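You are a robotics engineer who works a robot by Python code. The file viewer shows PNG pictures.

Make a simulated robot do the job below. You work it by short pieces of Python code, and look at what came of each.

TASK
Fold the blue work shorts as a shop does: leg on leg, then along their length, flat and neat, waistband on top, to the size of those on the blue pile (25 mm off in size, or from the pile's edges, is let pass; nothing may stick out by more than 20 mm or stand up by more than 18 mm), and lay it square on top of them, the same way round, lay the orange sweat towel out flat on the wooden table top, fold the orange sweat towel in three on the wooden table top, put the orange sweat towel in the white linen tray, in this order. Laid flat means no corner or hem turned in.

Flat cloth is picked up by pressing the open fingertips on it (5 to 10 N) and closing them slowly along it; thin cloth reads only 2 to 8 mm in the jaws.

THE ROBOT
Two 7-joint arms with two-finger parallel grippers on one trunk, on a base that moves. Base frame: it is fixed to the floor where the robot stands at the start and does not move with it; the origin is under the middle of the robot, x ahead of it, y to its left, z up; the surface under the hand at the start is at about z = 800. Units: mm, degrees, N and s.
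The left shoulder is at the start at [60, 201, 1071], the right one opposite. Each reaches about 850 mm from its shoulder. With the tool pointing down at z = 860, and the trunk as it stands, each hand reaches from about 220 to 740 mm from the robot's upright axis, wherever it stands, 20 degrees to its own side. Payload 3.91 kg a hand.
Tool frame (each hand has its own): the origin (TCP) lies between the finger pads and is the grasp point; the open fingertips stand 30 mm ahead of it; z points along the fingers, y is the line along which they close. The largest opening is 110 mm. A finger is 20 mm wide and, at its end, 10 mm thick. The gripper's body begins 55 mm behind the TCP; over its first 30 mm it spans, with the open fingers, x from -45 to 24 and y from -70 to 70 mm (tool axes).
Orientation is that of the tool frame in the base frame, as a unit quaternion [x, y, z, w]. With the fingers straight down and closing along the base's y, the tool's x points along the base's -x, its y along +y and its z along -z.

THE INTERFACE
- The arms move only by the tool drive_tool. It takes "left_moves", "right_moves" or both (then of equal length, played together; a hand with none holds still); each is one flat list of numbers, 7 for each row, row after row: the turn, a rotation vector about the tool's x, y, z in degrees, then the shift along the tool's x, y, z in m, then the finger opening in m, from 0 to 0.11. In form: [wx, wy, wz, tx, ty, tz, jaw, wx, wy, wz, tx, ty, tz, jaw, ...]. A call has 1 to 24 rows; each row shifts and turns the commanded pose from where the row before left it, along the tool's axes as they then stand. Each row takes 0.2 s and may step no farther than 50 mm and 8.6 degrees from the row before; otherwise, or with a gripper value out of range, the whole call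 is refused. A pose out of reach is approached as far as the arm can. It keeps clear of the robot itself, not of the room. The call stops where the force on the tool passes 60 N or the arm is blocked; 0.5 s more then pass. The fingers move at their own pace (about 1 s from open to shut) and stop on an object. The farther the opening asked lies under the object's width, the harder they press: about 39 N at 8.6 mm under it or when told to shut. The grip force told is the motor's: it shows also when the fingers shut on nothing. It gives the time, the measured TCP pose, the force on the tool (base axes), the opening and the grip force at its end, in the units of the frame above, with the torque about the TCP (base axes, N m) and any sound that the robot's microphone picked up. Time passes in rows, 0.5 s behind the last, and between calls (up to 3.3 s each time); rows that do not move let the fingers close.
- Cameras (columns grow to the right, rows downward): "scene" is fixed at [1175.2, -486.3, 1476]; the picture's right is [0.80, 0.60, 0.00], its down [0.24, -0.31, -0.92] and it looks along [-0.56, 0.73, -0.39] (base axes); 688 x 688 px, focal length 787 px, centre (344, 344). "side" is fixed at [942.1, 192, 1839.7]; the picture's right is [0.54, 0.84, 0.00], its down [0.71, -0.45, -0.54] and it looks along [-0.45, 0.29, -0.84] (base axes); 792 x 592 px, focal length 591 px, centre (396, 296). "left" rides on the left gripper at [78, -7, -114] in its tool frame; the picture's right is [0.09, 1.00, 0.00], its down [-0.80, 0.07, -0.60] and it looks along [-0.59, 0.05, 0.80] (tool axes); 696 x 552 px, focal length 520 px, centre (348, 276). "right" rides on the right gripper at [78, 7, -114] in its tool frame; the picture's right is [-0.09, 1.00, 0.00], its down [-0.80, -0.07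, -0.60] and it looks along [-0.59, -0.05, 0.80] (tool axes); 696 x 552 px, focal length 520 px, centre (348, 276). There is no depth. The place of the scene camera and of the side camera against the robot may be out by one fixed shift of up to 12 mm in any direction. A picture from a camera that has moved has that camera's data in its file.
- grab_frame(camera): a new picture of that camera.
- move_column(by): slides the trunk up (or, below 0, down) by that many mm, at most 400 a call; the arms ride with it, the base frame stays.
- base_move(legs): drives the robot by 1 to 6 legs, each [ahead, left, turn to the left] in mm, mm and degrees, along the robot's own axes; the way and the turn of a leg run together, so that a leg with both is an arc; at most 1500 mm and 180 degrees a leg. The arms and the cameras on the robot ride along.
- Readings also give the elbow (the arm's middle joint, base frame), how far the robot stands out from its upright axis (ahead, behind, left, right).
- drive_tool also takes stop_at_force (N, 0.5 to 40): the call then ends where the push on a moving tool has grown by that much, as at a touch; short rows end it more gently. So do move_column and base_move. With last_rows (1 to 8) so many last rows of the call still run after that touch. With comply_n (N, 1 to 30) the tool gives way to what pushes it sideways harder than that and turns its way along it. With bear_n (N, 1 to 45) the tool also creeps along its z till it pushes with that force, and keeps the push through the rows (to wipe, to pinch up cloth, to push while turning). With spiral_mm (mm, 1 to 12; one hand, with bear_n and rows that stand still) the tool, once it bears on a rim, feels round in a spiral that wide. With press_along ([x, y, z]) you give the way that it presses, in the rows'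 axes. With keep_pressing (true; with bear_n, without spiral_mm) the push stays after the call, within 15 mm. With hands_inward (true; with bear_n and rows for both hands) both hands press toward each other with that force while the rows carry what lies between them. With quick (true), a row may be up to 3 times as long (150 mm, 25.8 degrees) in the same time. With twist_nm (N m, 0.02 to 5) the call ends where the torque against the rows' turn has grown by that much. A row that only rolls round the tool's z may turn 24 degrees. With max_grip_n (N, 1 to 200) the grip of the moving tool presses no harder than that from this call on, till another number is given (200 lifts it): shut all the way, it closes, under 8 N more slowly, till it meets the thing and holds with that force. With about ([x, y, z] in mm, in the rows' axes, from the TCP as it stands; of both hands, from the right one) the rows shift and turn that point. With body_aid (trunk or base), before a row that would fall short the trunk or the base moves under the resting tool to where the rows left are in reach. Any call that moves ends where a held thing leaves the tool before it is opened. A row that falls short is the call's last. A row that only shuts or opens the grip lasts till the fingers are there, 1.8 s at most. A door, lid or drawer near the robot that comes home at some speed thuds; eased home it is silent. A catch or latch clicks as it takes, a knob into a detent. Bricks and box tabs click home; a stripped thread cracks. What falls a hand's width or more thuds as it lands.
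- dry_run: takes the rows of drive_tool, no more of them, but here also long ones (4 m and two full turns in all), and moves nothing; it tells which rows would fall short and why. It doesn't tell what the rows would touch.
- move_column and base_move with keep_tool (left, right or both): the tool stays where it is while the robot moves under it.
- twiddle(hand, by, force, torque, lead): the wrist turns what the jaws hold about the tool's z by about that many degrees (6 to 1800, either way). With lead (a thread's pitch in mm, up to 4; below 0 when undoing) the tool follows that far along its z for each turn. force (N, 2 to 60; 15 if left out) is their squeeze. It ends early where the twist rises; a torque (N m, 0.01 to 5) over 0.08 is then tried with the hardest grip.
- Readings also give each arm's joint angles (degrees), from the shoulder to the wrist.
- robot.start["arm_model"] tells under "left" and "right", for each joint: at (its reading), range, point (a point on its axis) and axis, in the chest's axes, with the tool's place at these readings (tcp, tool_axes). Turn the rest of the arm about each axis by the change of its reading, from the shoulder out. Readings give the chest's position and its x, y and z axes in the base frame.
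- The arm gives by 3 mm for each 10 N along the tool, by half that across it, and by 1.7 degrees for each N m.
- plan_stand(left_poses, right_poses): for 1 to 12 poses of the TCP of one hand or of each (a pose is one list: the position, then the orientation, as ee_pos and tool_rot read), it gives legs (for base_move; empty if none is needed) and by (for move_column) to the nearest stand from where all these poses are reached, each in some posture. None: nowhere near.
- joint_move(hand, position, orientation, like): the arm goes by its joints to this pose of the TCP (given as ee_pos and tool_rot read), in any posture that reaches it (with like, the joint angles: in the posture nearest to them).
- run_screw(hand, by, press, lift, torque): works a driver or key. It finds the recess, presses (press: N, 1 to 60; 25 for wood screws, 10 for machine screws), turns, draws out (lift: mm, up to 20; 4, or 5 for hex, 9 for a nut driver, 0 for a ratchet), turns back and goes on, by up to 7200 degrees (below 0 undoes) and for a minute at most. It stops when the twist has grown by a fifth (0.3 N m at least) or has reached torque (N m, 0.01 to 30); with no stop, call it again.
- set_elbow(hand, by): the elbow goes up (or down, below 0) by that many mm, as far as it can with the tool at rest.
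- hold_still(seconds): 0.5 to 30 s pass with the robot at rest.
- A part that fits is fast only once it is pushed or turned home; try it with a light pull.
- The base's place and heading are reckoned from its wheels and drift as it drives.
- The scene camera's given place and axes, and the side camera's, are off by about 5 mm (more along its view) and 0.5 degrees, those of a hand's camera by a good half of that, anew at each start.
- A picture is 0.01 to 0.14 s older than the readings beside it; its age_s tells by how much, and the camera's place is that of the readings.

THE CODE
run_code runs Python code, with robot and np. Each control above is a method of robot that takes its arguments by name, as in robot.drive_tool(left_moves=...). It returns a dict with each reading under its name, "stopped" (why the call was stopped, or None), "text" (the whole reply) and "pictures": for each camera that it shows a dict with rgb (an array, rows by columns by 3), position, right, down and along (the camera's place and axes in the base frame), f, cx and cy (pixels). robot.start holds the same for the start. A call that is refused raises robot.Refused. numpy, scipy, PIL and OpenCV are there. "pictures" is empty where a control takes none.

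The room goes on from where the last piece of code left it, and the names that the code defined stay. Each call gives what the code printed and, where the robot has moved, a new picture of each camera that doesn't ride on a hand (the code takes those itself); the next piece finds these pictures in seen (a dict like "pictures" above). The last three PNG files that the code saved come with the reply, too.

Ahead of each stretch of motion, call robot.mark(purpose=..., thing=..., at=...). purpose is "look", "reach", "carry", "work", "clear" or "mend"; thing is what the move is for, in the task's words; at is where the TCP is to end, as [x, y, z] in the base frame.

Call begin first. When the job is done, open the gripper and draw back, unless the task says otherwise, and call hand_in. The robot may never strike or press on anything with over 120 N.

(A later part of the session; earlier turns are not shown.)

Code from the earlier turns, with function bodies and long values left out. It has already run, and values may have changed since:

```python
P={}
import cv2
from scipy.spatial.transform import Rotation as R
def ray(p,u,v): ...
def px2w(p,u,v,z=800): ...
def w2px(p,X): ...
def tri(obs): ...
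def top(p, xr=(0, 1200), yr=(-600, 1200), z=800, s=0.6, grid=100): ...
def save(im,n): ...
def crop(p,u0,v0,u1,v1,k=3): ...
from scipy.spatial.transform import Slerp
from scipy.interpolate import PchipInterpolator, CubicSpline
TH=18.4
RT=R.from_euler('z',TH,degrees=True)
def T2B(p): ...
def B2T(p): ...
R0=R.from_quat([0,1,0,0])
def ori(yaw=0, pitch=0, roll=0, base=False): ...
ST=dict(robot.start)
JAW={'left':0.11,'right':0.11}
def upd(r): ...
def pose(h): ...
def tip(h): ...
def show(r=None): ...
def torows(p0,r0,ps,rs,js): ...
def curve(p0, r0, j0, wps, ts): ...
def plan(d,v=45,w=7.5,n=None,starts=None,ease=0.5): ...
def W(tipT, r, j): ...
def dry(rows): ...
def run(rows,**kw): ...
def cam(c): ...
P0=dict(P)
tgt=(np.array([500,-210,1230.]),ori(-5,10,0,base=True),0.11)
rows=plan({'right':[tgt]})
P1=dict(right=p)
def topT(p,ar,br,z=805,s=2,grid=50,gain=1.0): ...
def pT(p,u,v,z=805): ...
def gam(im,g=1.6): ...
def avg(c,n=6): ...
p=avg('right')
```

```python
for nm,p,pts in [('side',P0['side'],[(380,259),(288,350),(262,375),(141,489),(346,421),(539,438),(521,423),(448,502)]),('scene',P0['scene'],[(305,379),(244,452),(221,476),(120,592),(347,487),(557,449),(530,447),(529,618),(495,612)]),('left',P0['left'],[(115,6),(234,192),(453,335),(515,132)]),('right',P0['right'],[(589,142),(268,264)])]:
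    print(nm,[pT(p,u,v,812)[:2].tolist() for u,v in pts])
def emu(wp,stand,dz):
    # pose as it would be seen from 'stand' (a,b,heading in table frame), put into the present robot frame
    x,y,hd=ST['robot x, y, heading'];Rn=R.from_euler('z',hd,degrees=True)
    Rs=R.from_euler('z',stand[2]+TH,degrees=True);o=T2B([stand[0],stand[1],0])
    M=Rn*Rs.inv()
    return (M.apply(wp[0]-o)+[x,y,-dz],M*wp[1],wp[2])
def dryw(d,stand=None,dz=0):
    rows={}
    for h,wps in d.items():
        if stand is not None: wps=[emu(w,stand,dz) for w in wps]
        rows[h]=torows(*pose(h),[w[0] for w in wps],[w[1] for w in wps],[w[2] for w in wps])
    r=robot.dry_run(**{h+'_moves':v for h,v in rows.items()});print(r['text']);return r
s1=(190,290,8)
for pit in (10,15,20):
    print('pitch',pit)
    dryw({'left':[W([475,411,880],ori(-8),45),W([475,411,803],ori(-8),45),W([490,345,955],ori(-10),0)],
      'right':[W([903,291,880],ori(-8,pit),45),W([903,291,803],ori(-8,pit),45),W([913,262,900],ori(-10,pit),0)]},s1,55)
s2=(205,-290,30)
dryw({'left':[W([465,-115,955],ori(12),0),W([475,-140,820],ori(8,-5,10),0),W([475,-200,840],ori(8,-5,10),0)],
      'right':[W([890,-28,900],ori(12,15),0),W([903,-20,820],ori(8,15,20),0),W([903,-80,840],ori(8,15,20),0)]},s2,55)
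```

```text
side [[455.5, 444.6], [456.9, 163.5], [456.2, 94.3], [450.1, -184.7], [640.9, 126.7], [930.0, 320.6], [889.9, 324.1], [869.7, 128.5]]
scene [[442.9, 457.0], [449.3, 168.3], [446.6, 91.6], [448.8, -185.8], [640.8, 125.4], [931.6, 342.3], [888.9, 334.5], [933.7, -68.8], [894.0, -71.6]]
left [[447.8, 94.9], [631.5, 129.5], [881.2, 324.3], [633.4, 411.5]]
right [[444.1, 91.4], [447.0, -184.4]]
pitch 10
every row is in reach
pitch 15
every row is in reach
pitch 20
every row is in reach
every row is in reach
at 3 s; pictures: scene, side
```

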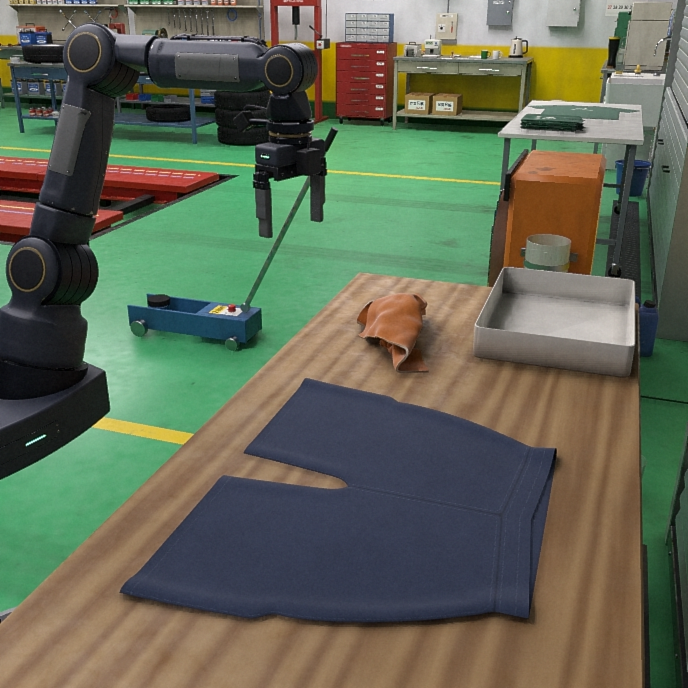

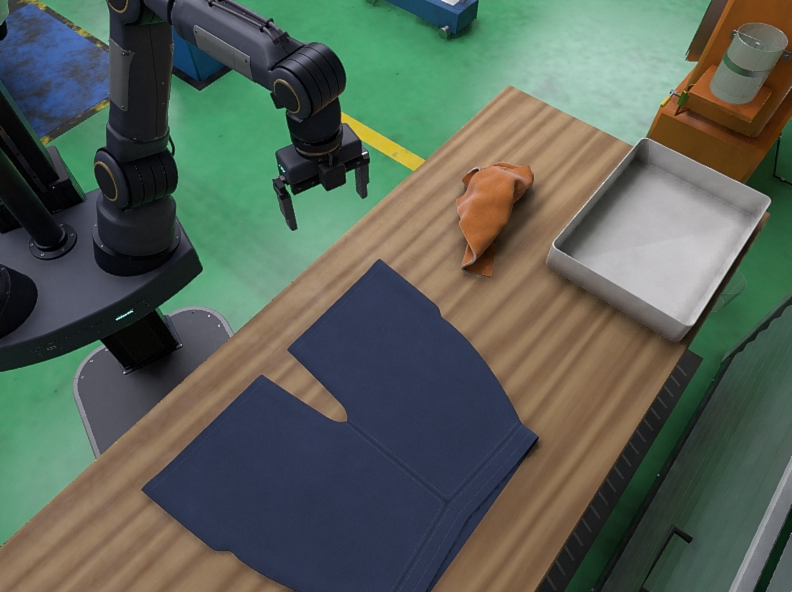

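```python
def leg_to(stand):
    x,y,hd=ST['robot x, y, heading'];o=T2B([stand[0],stand[1],0])
    d=R.from_euler('z',-hd,degrees=True).apply(o-[x,y,0])[:2];dth=stand[2]+TH-hd;t=np.radians(dth)
    V=np.eye(2) if abs(t)<1e-4 else np.array([[np.sin(t),-(1-np.cos(t))],[1-np.cos(t),np.sin(t)]])/t
    l=np.linalg.solve(V,d);return [float(l[0]),float(l[1]),float(dth)]
def mark(pur,thing,tipT): robot.mark(purpose=pur,thing=thing,at=[float(round(v)) for v in T2B(tipT)+[0,0,30]])
mark('reach','blue work shorts',[475,411,805])
upd(robot.move_column(by=55));P2={'right':avg('right',3),'left':avg('left',3)}
lg=leg_to(s1);print(lg)
r=upd(robot.base_move(legs=[lg]));show();print(ST['stands out'])
P3={c:avg(c,3) for c in('left','right','scene','side')}
save(P3['left']['rgb'],'l.png');save(P3['right']['rgb'],'r.png')
```

```text
[165.39967807086202, 306.9572615046208, 26.299999999999997]
left tipT [ 503.7  753.4 1203.3] F [-0.2  0.5  0.2] gap 110.0 grip 0.1 q [15.1, 4.0, -2.7, 80.2, -18.8, 89.5, -18.7]
right tipT [ 713.8  141.2 1256.8] F [ 0.  -0.3 -0.5] gap 110.0 grip 0.1 q [-31.2, 18.9, -21.8, 68.0, -15.3, 87.8, 13.9]
baseT [183.3 284.8] 8.0 chest z 1126.5 stopped None t 6.8
[530.0, 290.0, 490.0, 320.0]
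at 7 s; pictures: scene, side, l.png, r.png
```

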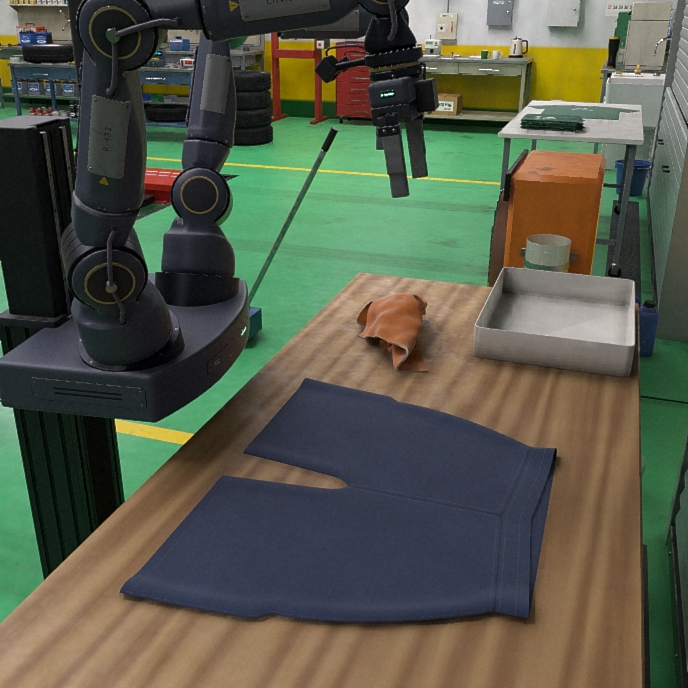

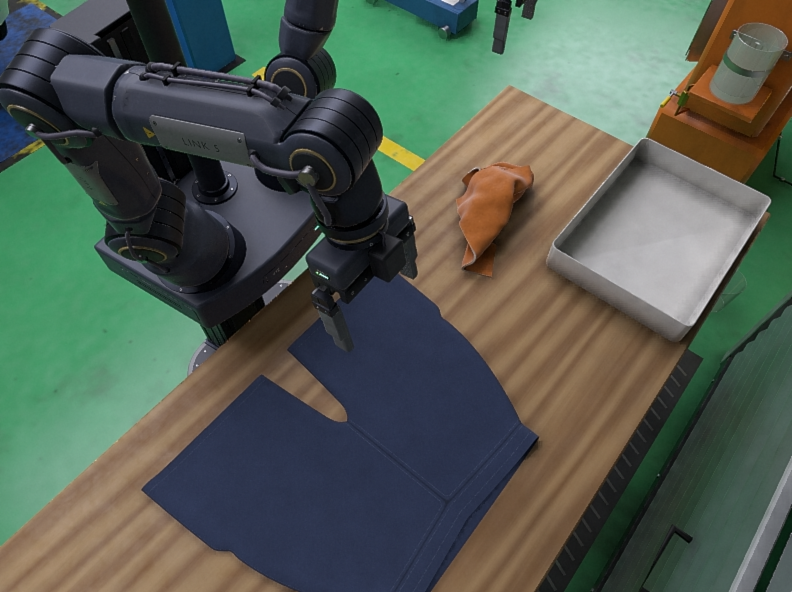

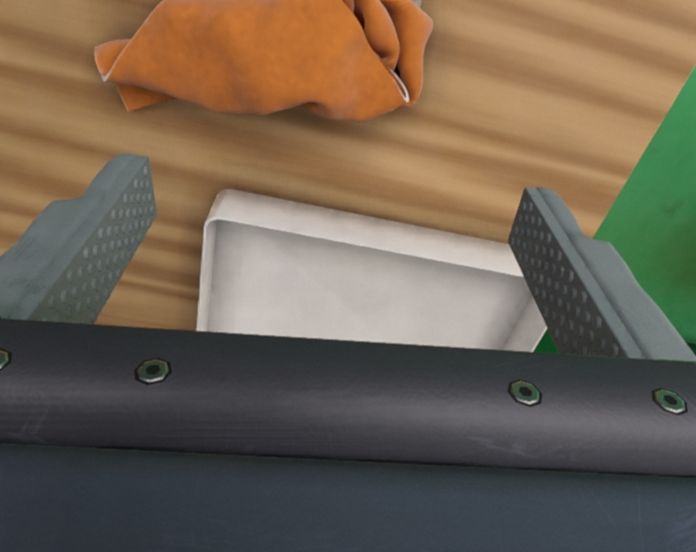

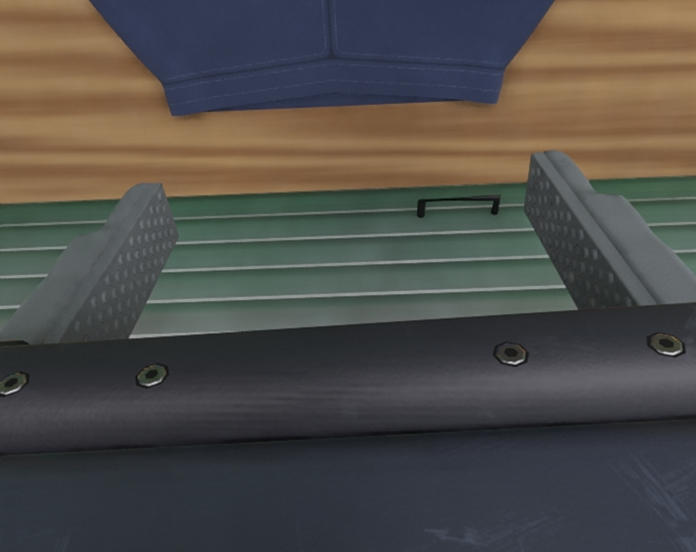

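```python
p=P3['right']
print([pT(p,u,v,812).tolist() for u,v in [(496,103),(173,116),(333,58),(503,70)]])
print(tri([(P3['right'],333,58),(P0['side'],448,502)]),tri([(P3['right'],496,103),(P0['side'],539,438),(P0['scene'],557,449)]))
d={'left':[W([490,520,1020],ori(-2,0),70),W([475,413,875],ori(-8,0),46)],
   'right':[W([830,230,1040],ori(-10,12),70),W([888,293,875],ori(-8,13),46)]}
rows=plan(d);dry(rows)
```

```text
[[926.2, 316.8, 812.0], [924.8, -69.4, 812.0], [863.5, 126.3, 812.0], [885.9, 317.9, 812.0]]
(array([783.20380079, 395.57668359, 804.42460759]), [array([1.8, 1. ]), array([-1.2,  0.6])]) (array([780.94178469, 593.89757614, 821.28135109]), [array([1.5, 5.7]), array([-0.8, -0.8]), array([-2.7,  2.4])])
15 rows: every row is in reach
at 7 s; pictures: scene, side
```

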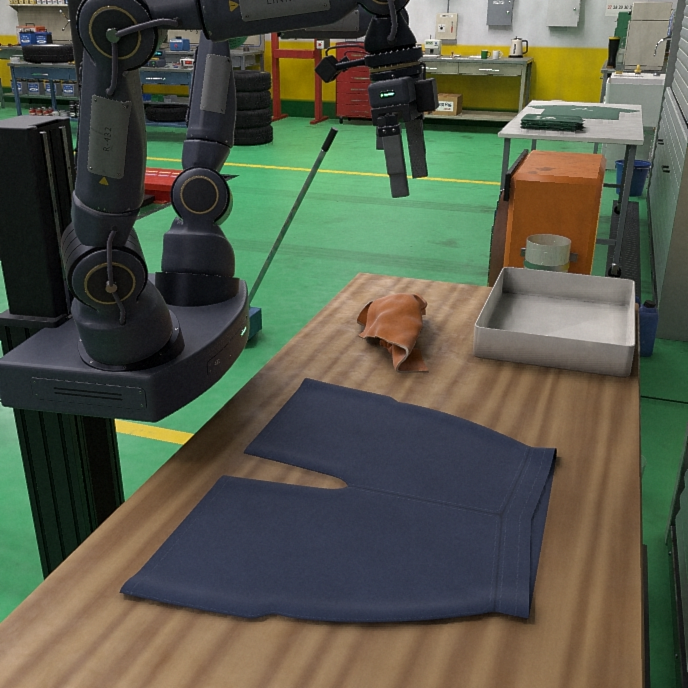

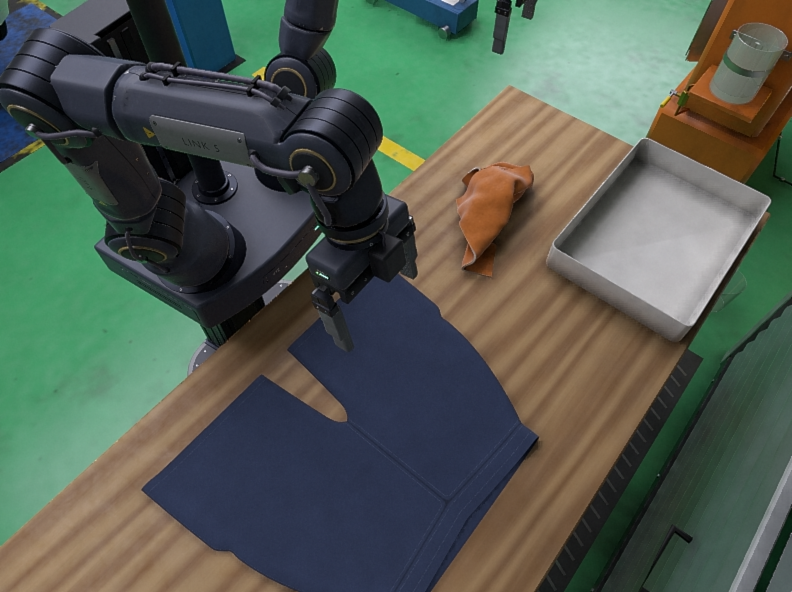

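```python
run(rows);show()
P4={c:avg(c,3) for c in('left','right','scene','side')}
save(gam(P4['left']['rgb'],1.3),'l.png');save(gam(P4['right']['rgb'],1.3),'r.png')
```

```text
left tipT [474.6 412.9 875.3] F [-0.2  0.2 -0.3] gap 44.9 grip 0.0 q [-22.1, 40.7, 0.5, 131.9, -52.0, 23.9, 57.1]
right tipT [888.9 293.6 874.7] F [-0.1  0.3 -0.6] gap 45.1 grip 0.0 q [-18.3, 75.2, -19.6, 46.4, -8.6, 52.4, 32.8]
baseT [183.2 284.7] 8.0 chest z 1126.5 stopped None t 11.3
at 11 s; pictures: scene, side, l.png, r.png
```

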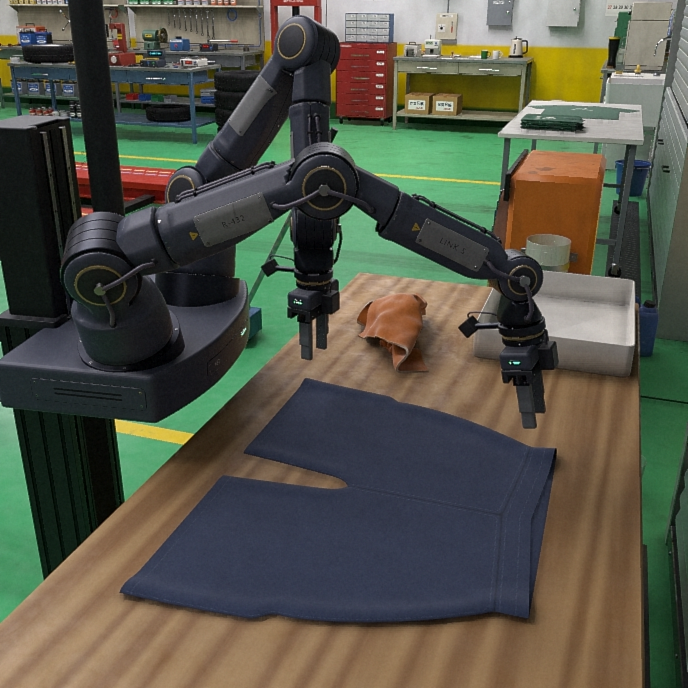

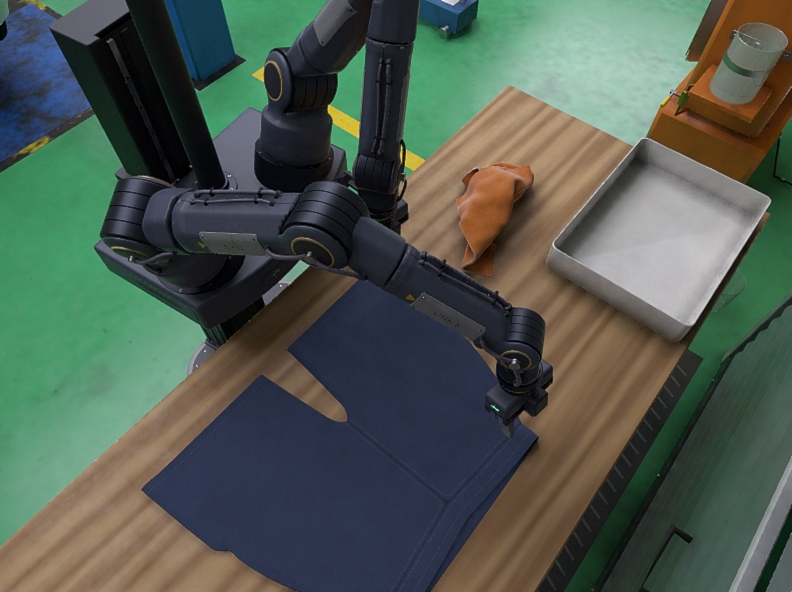

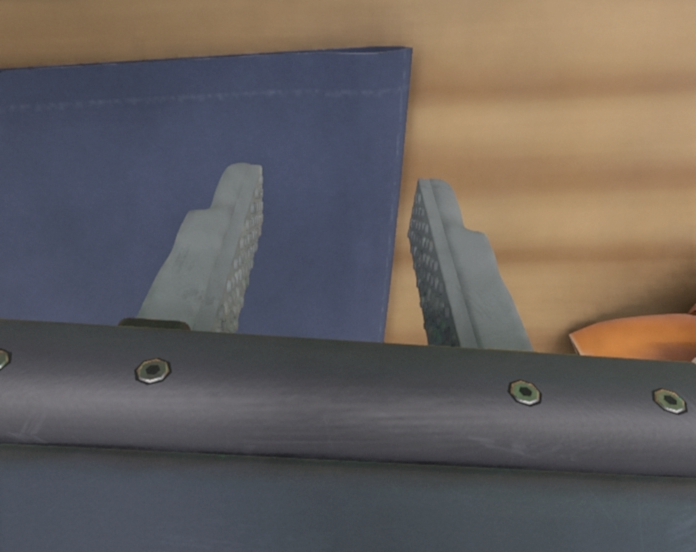

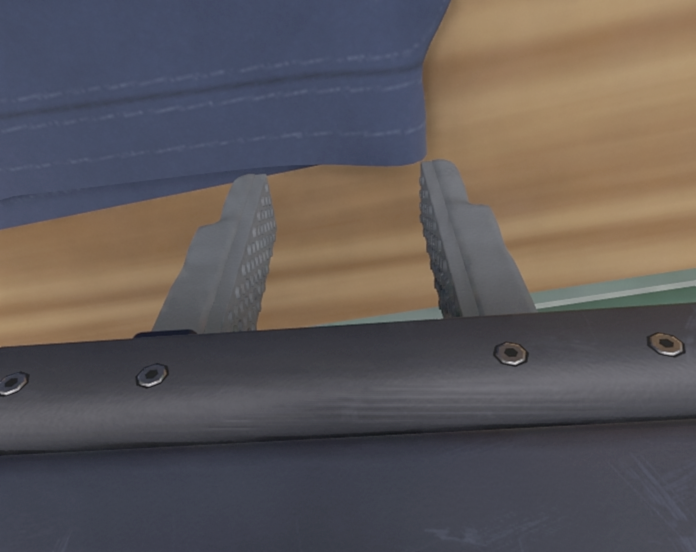

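```python
def tipcorners(h,gap=None,pr=None):
    p,r=pr or pose(h);g=(ST[h+'_finger_gap'] if gap is None else gap)/2
    return [p+r.apply([x,s*g,30]) for s in(-1,1) for x in(10,-10)]
for h in('left','right'):
    print(h,np.round(w2px(P4[h],tipcorners(h)),1).tolist())
    pr=(np.array(robot.start[h+'_ee_pos']),R.from_quat(robot.start[h+'_tool_rot']))
    print('  110:',np.round(w2px(P0[h],tipcorners(h,110,pr)),1).tolist())
for c in('scene','side'):
    print(c,[np.round(w2px(P4[c],tip(h)),1).tolist() for h in('left','right')])
for z in(805,812,820):
    print(z,'L',[pT(P4['left'],u,v,z)[:2].tolist() for u,v in[(412,47),(403,150),(385,340),(0,70)]],'R',[pT(P4['right'],u,v,z)[:2].tolist() for u,v in[(425,160),(422,66),(450,0),(320,165)]])
X,e=tri([(P3['right'],496,103),(P4['right'],424,162)]);print(B2T(X),e)
X,e=tri([(P3['right'],503,70),(P4['right'],422,66)]);print(B2T(X),e)
save(np.hstack([gam(crop(P4['left'],200,130,480,290,3)),gam(crop(P4['right'],200,130,480,290,3))]),'a.png')
save(np.hstack([gam(crop(P4['scene'],270,300,370,400,6)),gam(crop(P4['scene'],480,380,580,480,6))]),'b.png')
```

```text
left [[276.7, 170.6], [276.4, 228.0], [425.5, 182.6], [414.7, 238.3]]
  110: [[166.4, 161.4], [173.9, 220.0], [530.9, 190.7], [512.9, 245.3]]
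right [[272.7, 184.2], [283.4, 239.9], [422.1, 172.1], [422.4, 229.4]]
  110: [[167.9, 192.1], [185.8, 246.7], [533.1, 162.7], [525.4, 221.3]]
scene [[311.6, 360.4], [530.8, 425.0]]
side [[376.5, 255.2], [517.4, 422.9]]
805 L [[445.3, 438.7], [487.0, 435.6], [599.3, 426.5], [445.2, 275.8]] R [[930.8, 320.6], [886.2, 324.4], [864.2, 336.8], [922.2, 273.9]]
812 L [[443.6, 438.0], [484.0, 435.0], [592.6, 426.2], [443.6, 280.4]] R [[925.3, 320.4], [882.3, 324.1], [861.2, 336.0], [917.1, 275.4]]
820 L [[441.8, 437.2], [480.6, 434.3], [585.0, 425.8], [441.7, 285.7]] R [[919.1, 320.1], [878.0, 323.7], [857.8, 335.1], [911.2, 277.1]]
[930.78849077 319.51988555 805.1276595 ] [array([0.3, 0.6]), array([-1.3, -1.4])]
[897.40582978 325.55082271 786.20325349] [array([-0.2, -0.8]), array([0.7, 2. ])]
at 11 s; pictures: a.png, b.png
```

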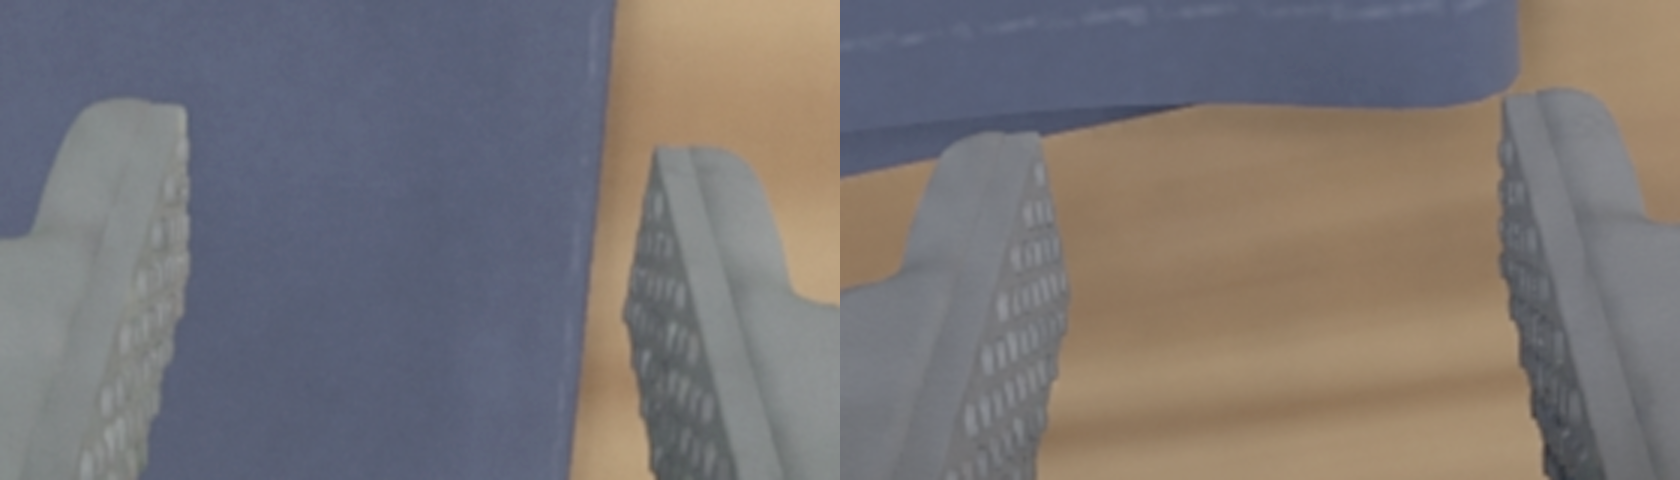

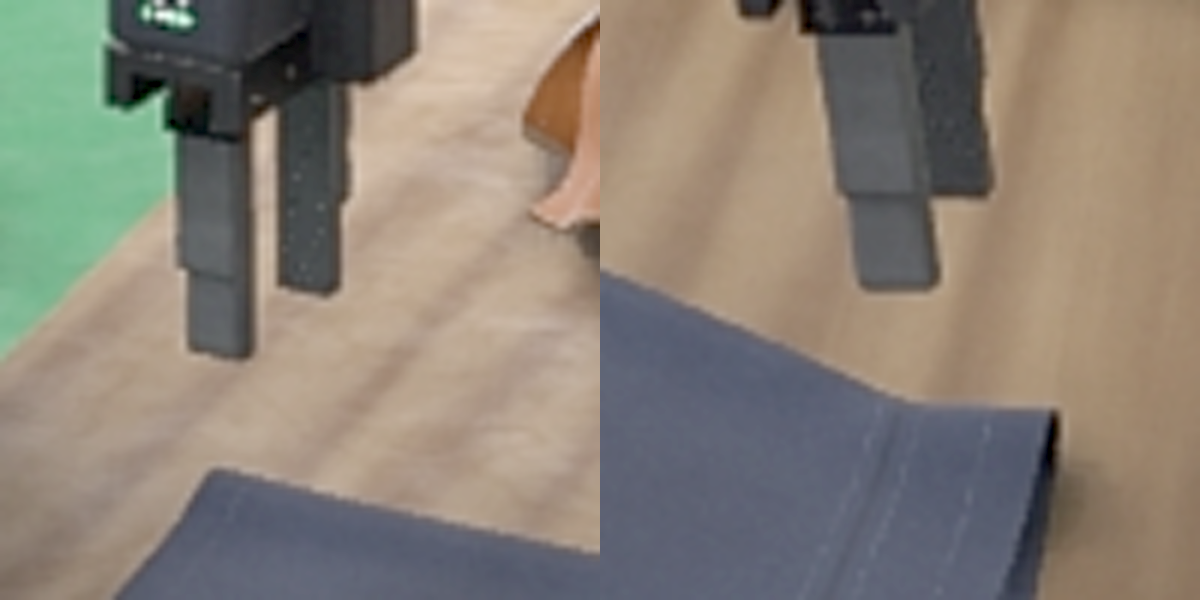

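```python
from scipy.optimize import least_squares
def corr(p,x):
    q=dict(p);M=np.stack([p['right'],p['down'],p['along']],1).astype(float)
    q['position']=np.array(p['position'])+M@x[:3];M2=M@R.from_rotvec(x[3:6],degrees=True).as_matrix()
    q['right'],q['down'],q['along']=M2.T;return q
obs={'left':([(262,165),(418.5,179)],[(148,156),(526,188)]),'right':([(267,174.5),(421,162)],[(161,183),(531,153)])}
CX={}
for h in('left','right'):
    pr=(np.array(robot.start[h+'_ee_pos']),R.from_quat(robot.start[h+'_tool_rot']))
    def f(x):
        a=np.array(tipcorners(h,ST[h+'_finger_gap']+1))[[0,2]];b=np.array(tipcorners(h,111,pr))[[0,2]]
        return np.concatenate([(w2px(corr(P4[h],x),a)-obs[h][0]).ravel(),(w2px(corr(P0[h],x),b)-obs[h][1]).ravel(),x[:3]/3,x[3:]/0.3])
    s=least_squares(f,np.zeros(6));CX[h]=s.x;print(h,np.round(s.x,2),np.round(s.fun[:8],1))
def C(p,c): return corr(p,CX[c]) if c in CX else p
L4,R4=C(P4['left'],'left'),C(P4['right'],'right')
for z in(805,812,820):
    print(z,'L',[pT(L4,u,v,z)[:2].tolist() for u,v in[(412,47),(403,150),(385,340),(0,70)]],'R',[pT(R4,u,v,z)[:2].tolist() for u,v in[(425,160),(422,66),(450,0),(320,165)]])
```

```text
left [ 2.92  0.41  4.   -0.03  0.15 -0.16] [-0.1  0.7 -0.3 -0.2  0.3 -0.2  0.2 -0.4]
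right [ 0.84  2.56  0.7  -0.07  0.12 -0.  ] [-0.2  0.3 -0.9  0.3  0.5 -0.2  0.7 -0.2]
805 L [[447.5, 441.4], [488.7, 438.5], [599.5, 430.0], [448.0, 280.9]] R [[934.7, 321.4], [889.7, 325.2], [867.5, 337.7], [926.1, 274.3]]
812 L [[445.8, 440.7], [485.7, 437.9], [592.8, 429.6], [446.4, 285.5]] R [[929.3, 321.1], [885.8, 324.8], [864.5, 336.9], [921.0, 275.8]]
820 L [[444.0, 439.9], [482.3, 437.2], [585.2, 429.3], [444.5, 290.8]] R [[923.0, 320.9], [881.4, 324.4], [861.0, 335.9], [915.1, 277.5]]
at 11 s; pictures: none, as the robot has not moved
```

```python
d={'left':[W([468,408.5,816],ori(-6,0),46)],'right':[W([909,291,819],ori(-6,9),46)]}
rows=plan(d,v=25);r=dry(rows)
if 'every row' in r['text']:
    run(rows);show()
    still=lambda j,n:[0,0,0,0,0,0,j]*n
    r=upd(robot.drive_tool(left_moves=still(.046,4),right_moves=still(.046,4),bear_n=8));show();print(r['text'])
    P5={c:avg(c,2) for c in('left','right')}
    save(gam(P5['left']['rgb'],1.3),'l.png');save(gam(P5['right']['rgb'],1.3),'r.png')
```

```text
3 rows: every row is in reach
left tipT [468.4 409.2 816.2] F [-0.2 -0.   0. ] gap 44.9 grip 0.1 q [-32.6, 54.7, -13.6, 130.8, -64.7, 8.2, 75.1]
right tipT [909.4 291.1 819.5] F [ 0.3  0.1 -0.4] gap 45.1 grip 0.0 q [-11.5, 88.2, -16.9, 25.5, -7.2, 61.9, 27.3]
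baseT [183.2 284.7] 8.0 chest z 1126.6 stopped None t 13.0
left tipT [468.5 408.7 808. ] F [-0.2 -0.2 -0.2] gap 44.9 grip 0.1 q [-34.7, 57.1, -16.2, 130.3, -65.3, 5.3, 76.4]
right tipT [911.9 291.3 806. ] F [-0.9  0.3  0.7] gap 45.1 grip 0.0 q [-10.5, 91.0, -16.9, 21.9, -7.2, 62.6, 27.0]
baseT [183.2 284.7] 8.0 chest z 1126.6 stopped None t 14.1
clock: 14.1
left_ee_pos: [315.6, 535.6, 838.0]
left_tool_rot: [-0.11, 0.994, 0.002, -0.001]
left_wrist_force: [-0.1, -0.2, -0.2]
left_mean force: [-0.14, -0.07, -0.04]
left_moment: [0.03, -0.02, 0.01]
left_finger_gap: 44.9
left_grip_force: 0.1
left_joint angles: [-34.7, 57.1, -16.2, 130.3, -65.3, 5.3, 76.4]
left_elbow: [300.0, 559.0, 1355.0]
right_ee_pos: [768.8, 563.2, 835.6]
right_tool_rot: [-0.107, 0.991, 0.009, 0.077]
right_wrist_force: [-1.0, 0.0, 0.7]
right_mean force: [-0.37, 0.09, 0.07]
right_moment: [-0.01, -0.05, 0.0]
right_finger_gap: 45.1
right_grip_force: 0.0
right_joint angles: [-10.5, 91.0, -16.9, 21.9, -7.2, 62.6, 27.0]
right_elbow: [502.0, 375.0, 1143.0]
left joints allow a turn about the tool's z of: [260.0, -240.0]
right joints allow a turn about the tool's z of: [150.0, -200.0]
trunk travel left (down, up): [-571.0, 19.0]
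robot x, y, heading: [84.0, 328.0, 26.4]
stands out: [750.0, 290.0, 300.0, 290.0]
chest position: [90.4, 328.5, 1126.6]
chest axes: [[0.8958, 0.4444, -0.0026], [-0.4444, 0.8958, 0.0001], [0.0023, 0.0011, 1.0]]
at 14 s; pictures: scene, side, l.png, r.png
```

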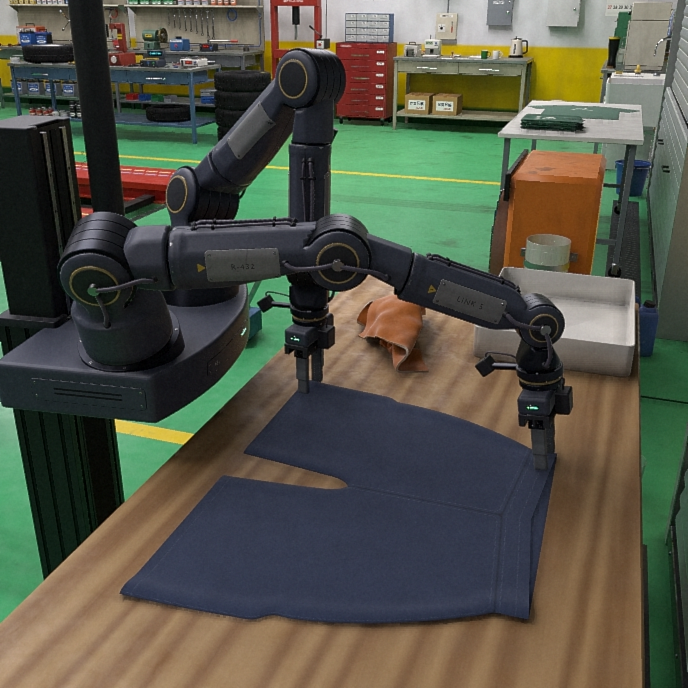

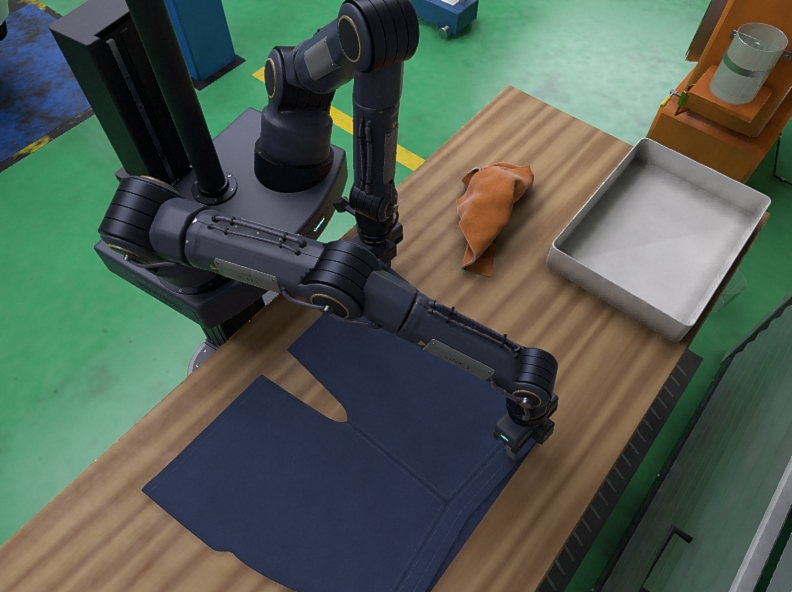

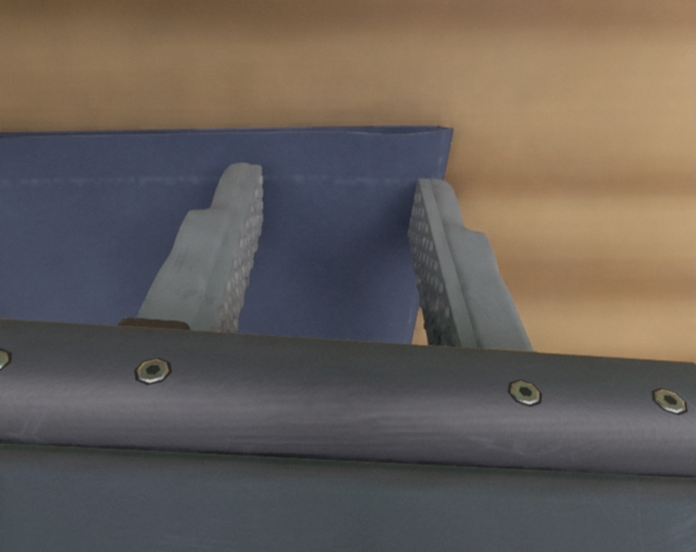

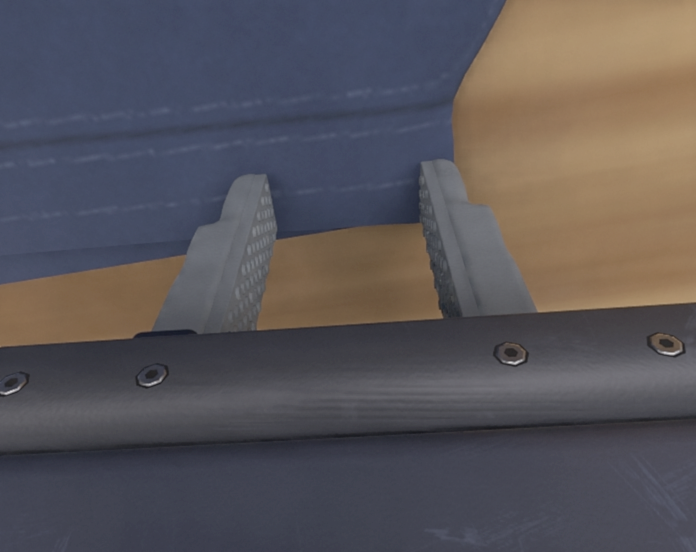

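```python
r=upd(robot.drive_tool(left_moves=still(.046,6),right_moves=still(.046,6),bear_n=8));show();print(ST.get('left_mean force'),ST.get('right_mean force'))
```

```text
left tipT [468.  408.5 802.5] F [0.7 1.7 9.1] gap 44.9 grip 0.1 q [-35.9, 58.8, -18.0, 129.9, -65.4, 3.1, 77.0]
right tipT [912.1 291.5 804.5] F [-3.2 -0.5  8.1] gap 45.1 grip 0.0 q [-10.2, 92.0, -16.9, 19.9, -7.3, 63.6, 26.9]
baseT [183.2 284.7] 8.0 chest z 1126.6 stopped None t 15.5
[0.21, 0.67, 5.42] [-2.13, -1.12, 6.08]
at 16 s; pictures: scene, side
```

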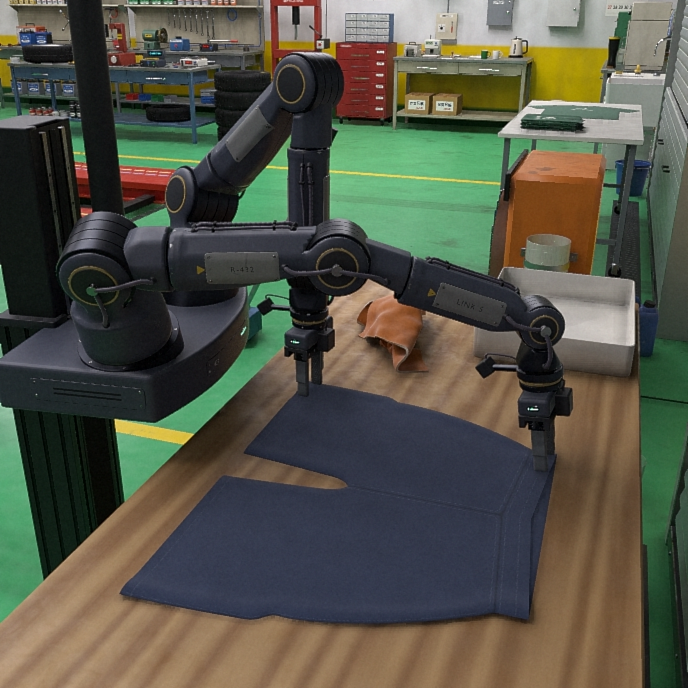

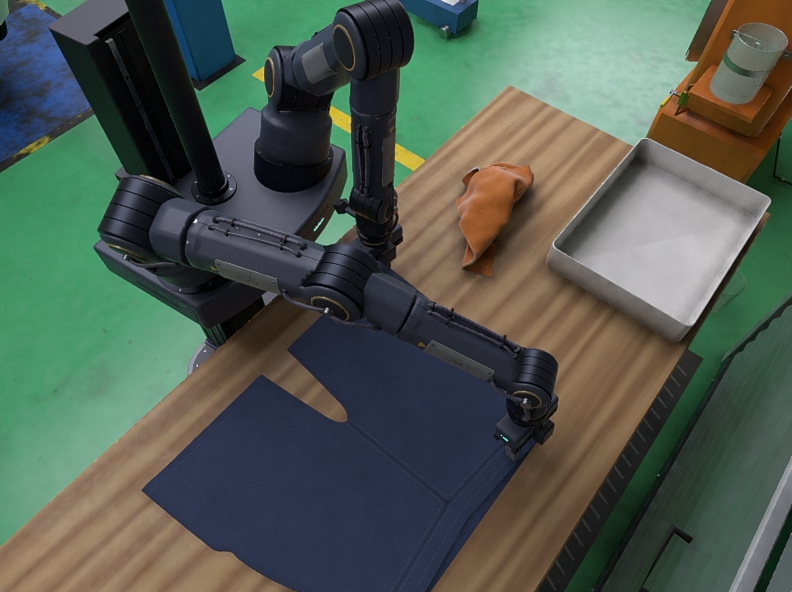

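```python
mark('work','blue work shorts',[468,390,803])
def closing(j0,shift,step=5):
    js=list(np.arange(j0-step,0,-step))+[0];n=len(js);rows=[]
    for i,j in enumerate(js): rows+=[0,0,0,0,shift/(n-1)/1000 if i<n-1 else 0,0,float(j)/1000]
    return rows+[0,0,0,0,0,0,0]*2
r=upd(robot.drive_tool(left_moves=closing(46,-16),right_moves=closing(46,-16),bear_n=8));JAW.update(left=0,right=0);show()
P6={c:avg(c,2) for c in('left','right','scene')}
save(np.hstack([gam(P6['left']['rgb'],1.3),gam(P6['right']['rgb'],1.3)]),'l.png')
save(np.hstack([gam(crop(P6['scene'],250,330,350,430,6)),gam(crop(P6['scene'],480,410,580,510,6))]),'b.png')
```

```text
left tipT [466.6 393.6 802.6] F [0.8 2.1 7.6] gap 2.4 grip 29.6 q [-37.0, 59.2, -15.4, 129.1, -63.6, 5.2, 77.7]
right tipT [911.1 277.9 805. ] F [-1.9  3.1  7.9] gap 8.8 grip 14.3 q [-9.7, 88.9, -16.8, 25.8, -7.1, 60.1, 26.2]
baseT [183.2 284.7] 8.0 chest z 1126.6 stopped None t 22.9
at 23 s; pictures: scene, side, l.png, b.png
```

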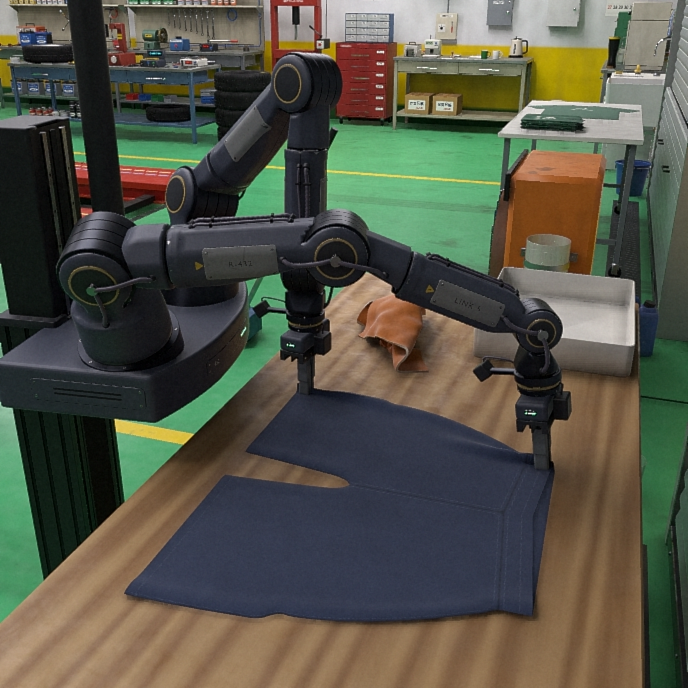

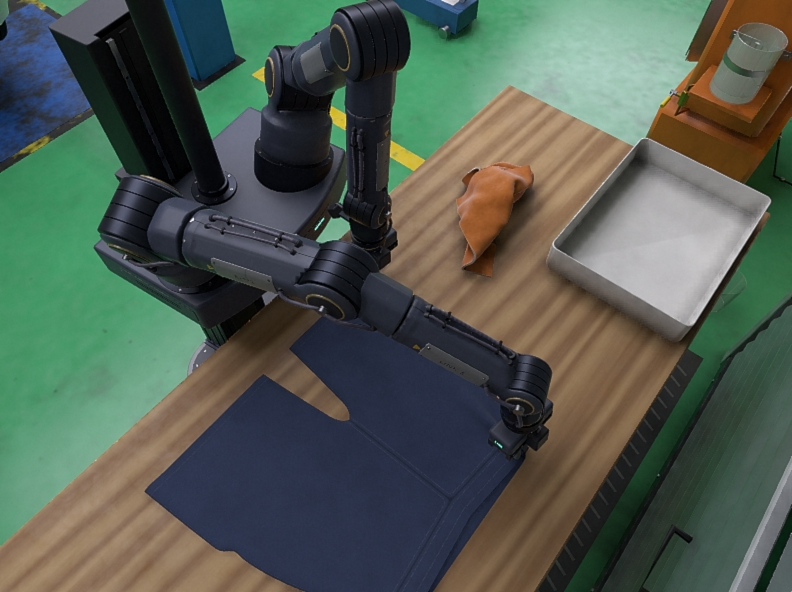

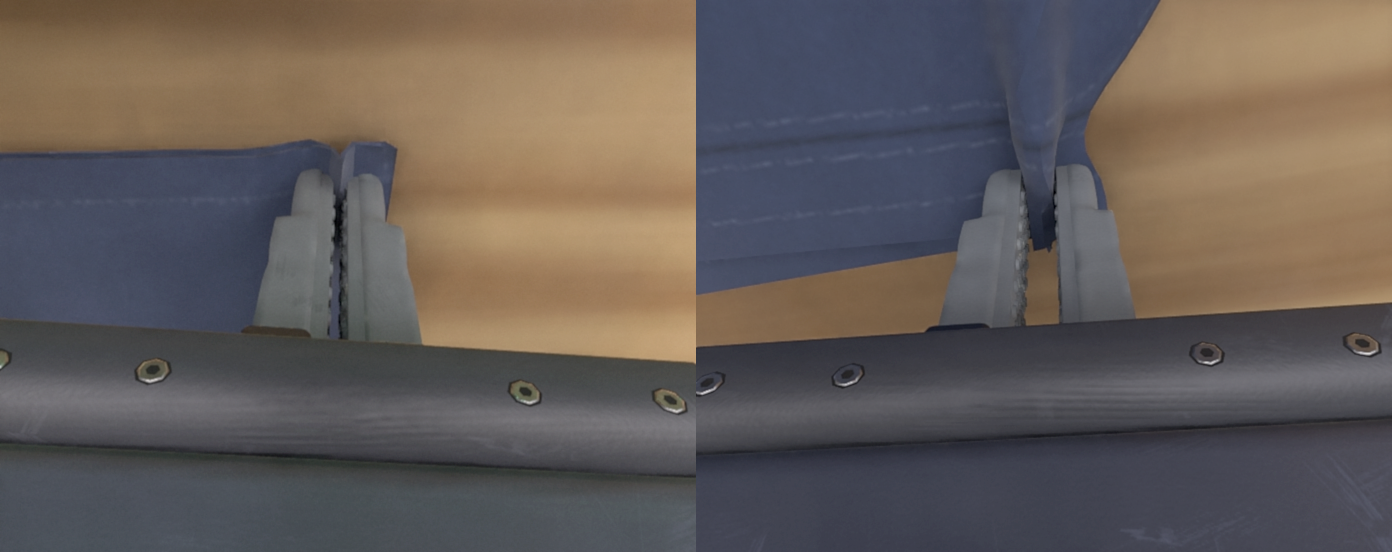

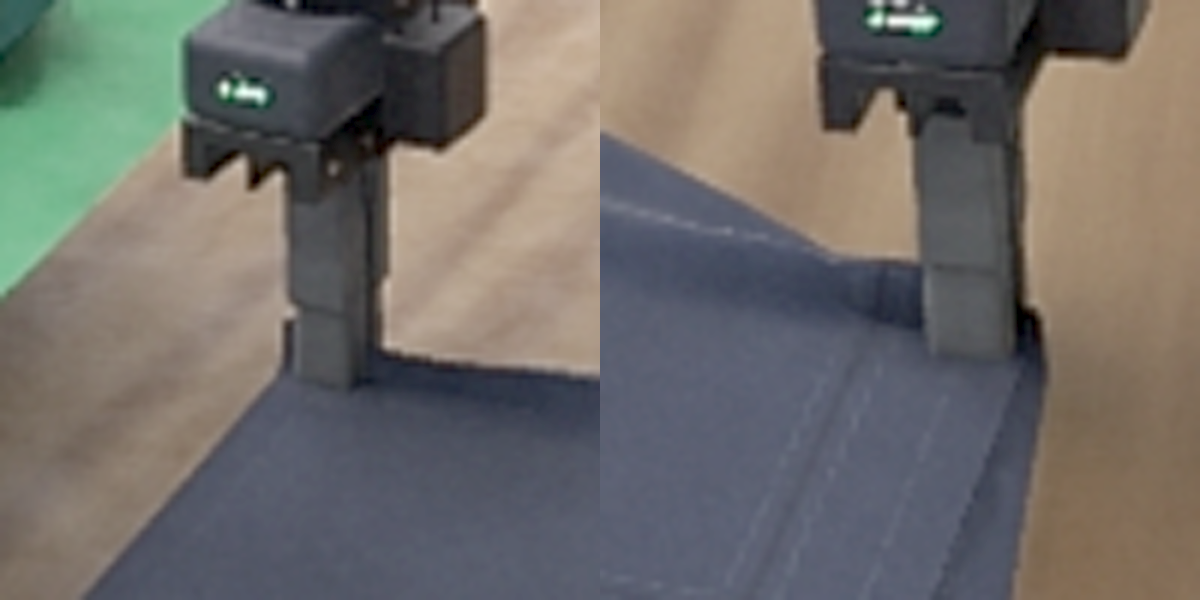

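```python
mark('work','blue work shorts',[479,338,940])
d={'left':[W([469,385,850],ori(-8,-3),0),W([479,338,940],ori(-13,-10),0)],
   'right':[W([912,268,835],ori(-8,10),0),W([919,233,880],ori(-13,12),0)]}
rows=plan(d,v=22);r=dry(rows)
s2=(214,-243,34)
dryw({'left':[W([457,-66,940],ori(13,-10),0),W([467,-117,820],ori(7,-15,5),0),W([467,-175,835],ori(7,-15,5),0)],
      'right':[W([899,33,880],ori(13,12),0),W([911,3,820],ori(7,10,15),0),W([911,-55,835],ori(7,10,15),0)]},s2,0)
if 'every row' in r['text']:
    run(rows);show()
    P7={c:avg(c,2) for c in('left','right')}
    save(np.hstack([gam(P7['left']['rgb'],1.3),gam(P7['right']['rgb'],1.3)]),'l.png')
```

```text
8 rows: every row is in reach
every row is in reach
left tipT [478.9 338.1 937.1] F [ 0.5 -0.3 -0.8] gap 2.4 grip 29.2 q [-20.4, 42.2, 20.2, 116.7, -33.4, 51.7, 46.6]
right tipT [918.9 230.5 875.7] F [-1.5  0.4 -0.7] gap 8.4 grip 12.8 q [-11.3, 76.7, -19.5, 37.8, -8.0, 58.3, 30.5]
baseT [183.2 284.7] 8.0 chest z 1126.6 stopped None t 25.6
at 26 s; pictures: scene, side, l.png
```

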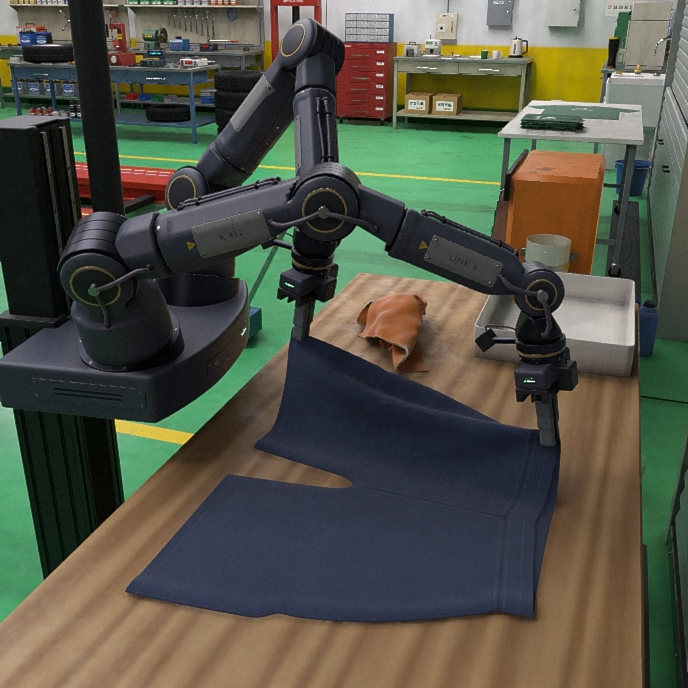

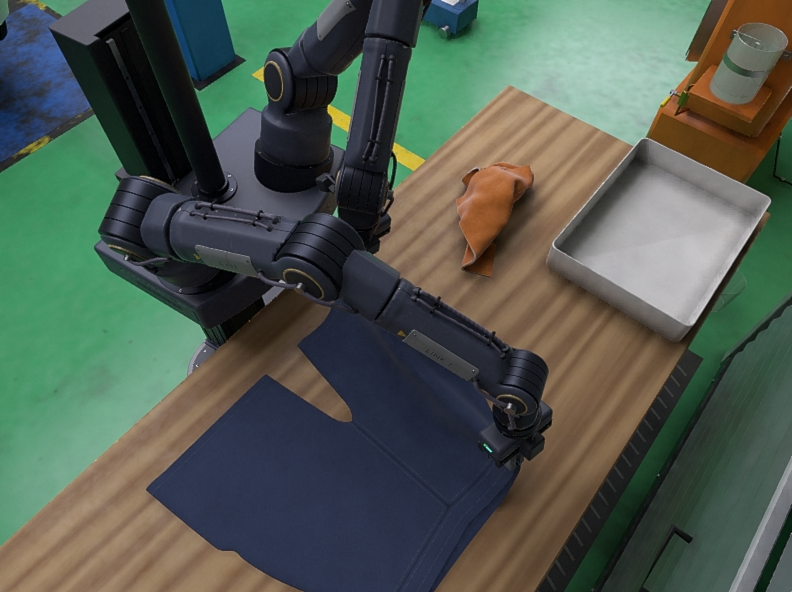

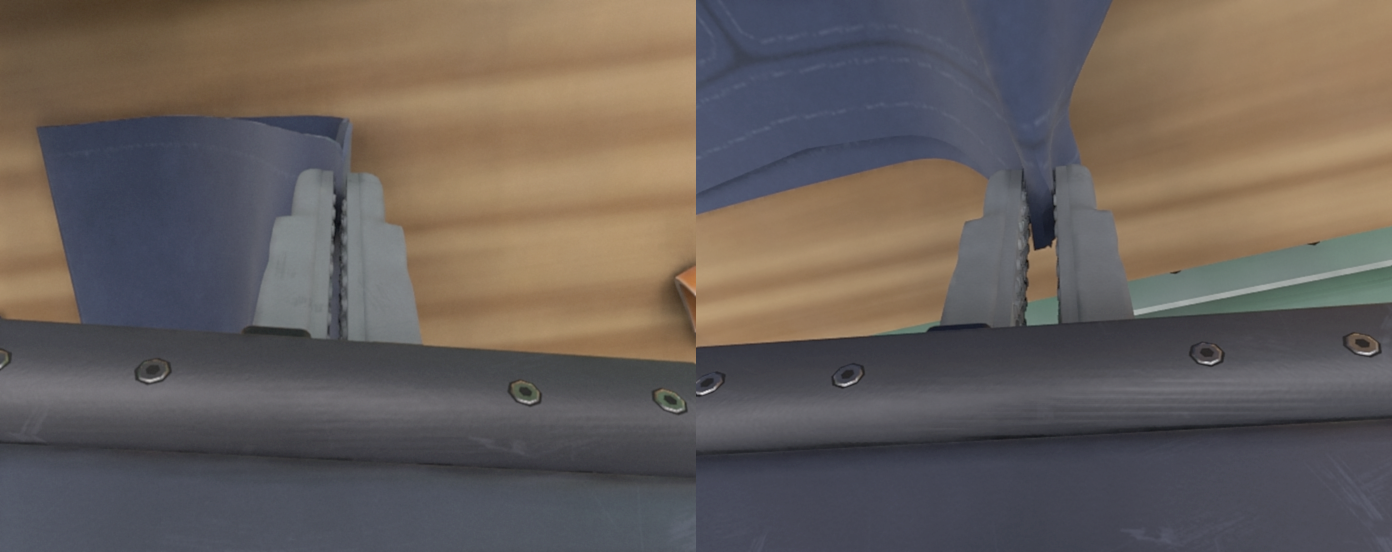

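```python
P7.update({c:avg(c,3) for c in('scene','side')})
save(gam(crop(P7['scene'],200,300,600,640,3),1.4),'a.png')
save(np.hstack([topT(P0['side'],(400,960),(-220,250),z=805,s=1.5,gain=1.5),topT(P7['side'],(400,960),(-220,250),z=805,s=1.5,gain=1.5)]),'b.png')
```

```text
at 26 s; pictures: a.png, b.png
```

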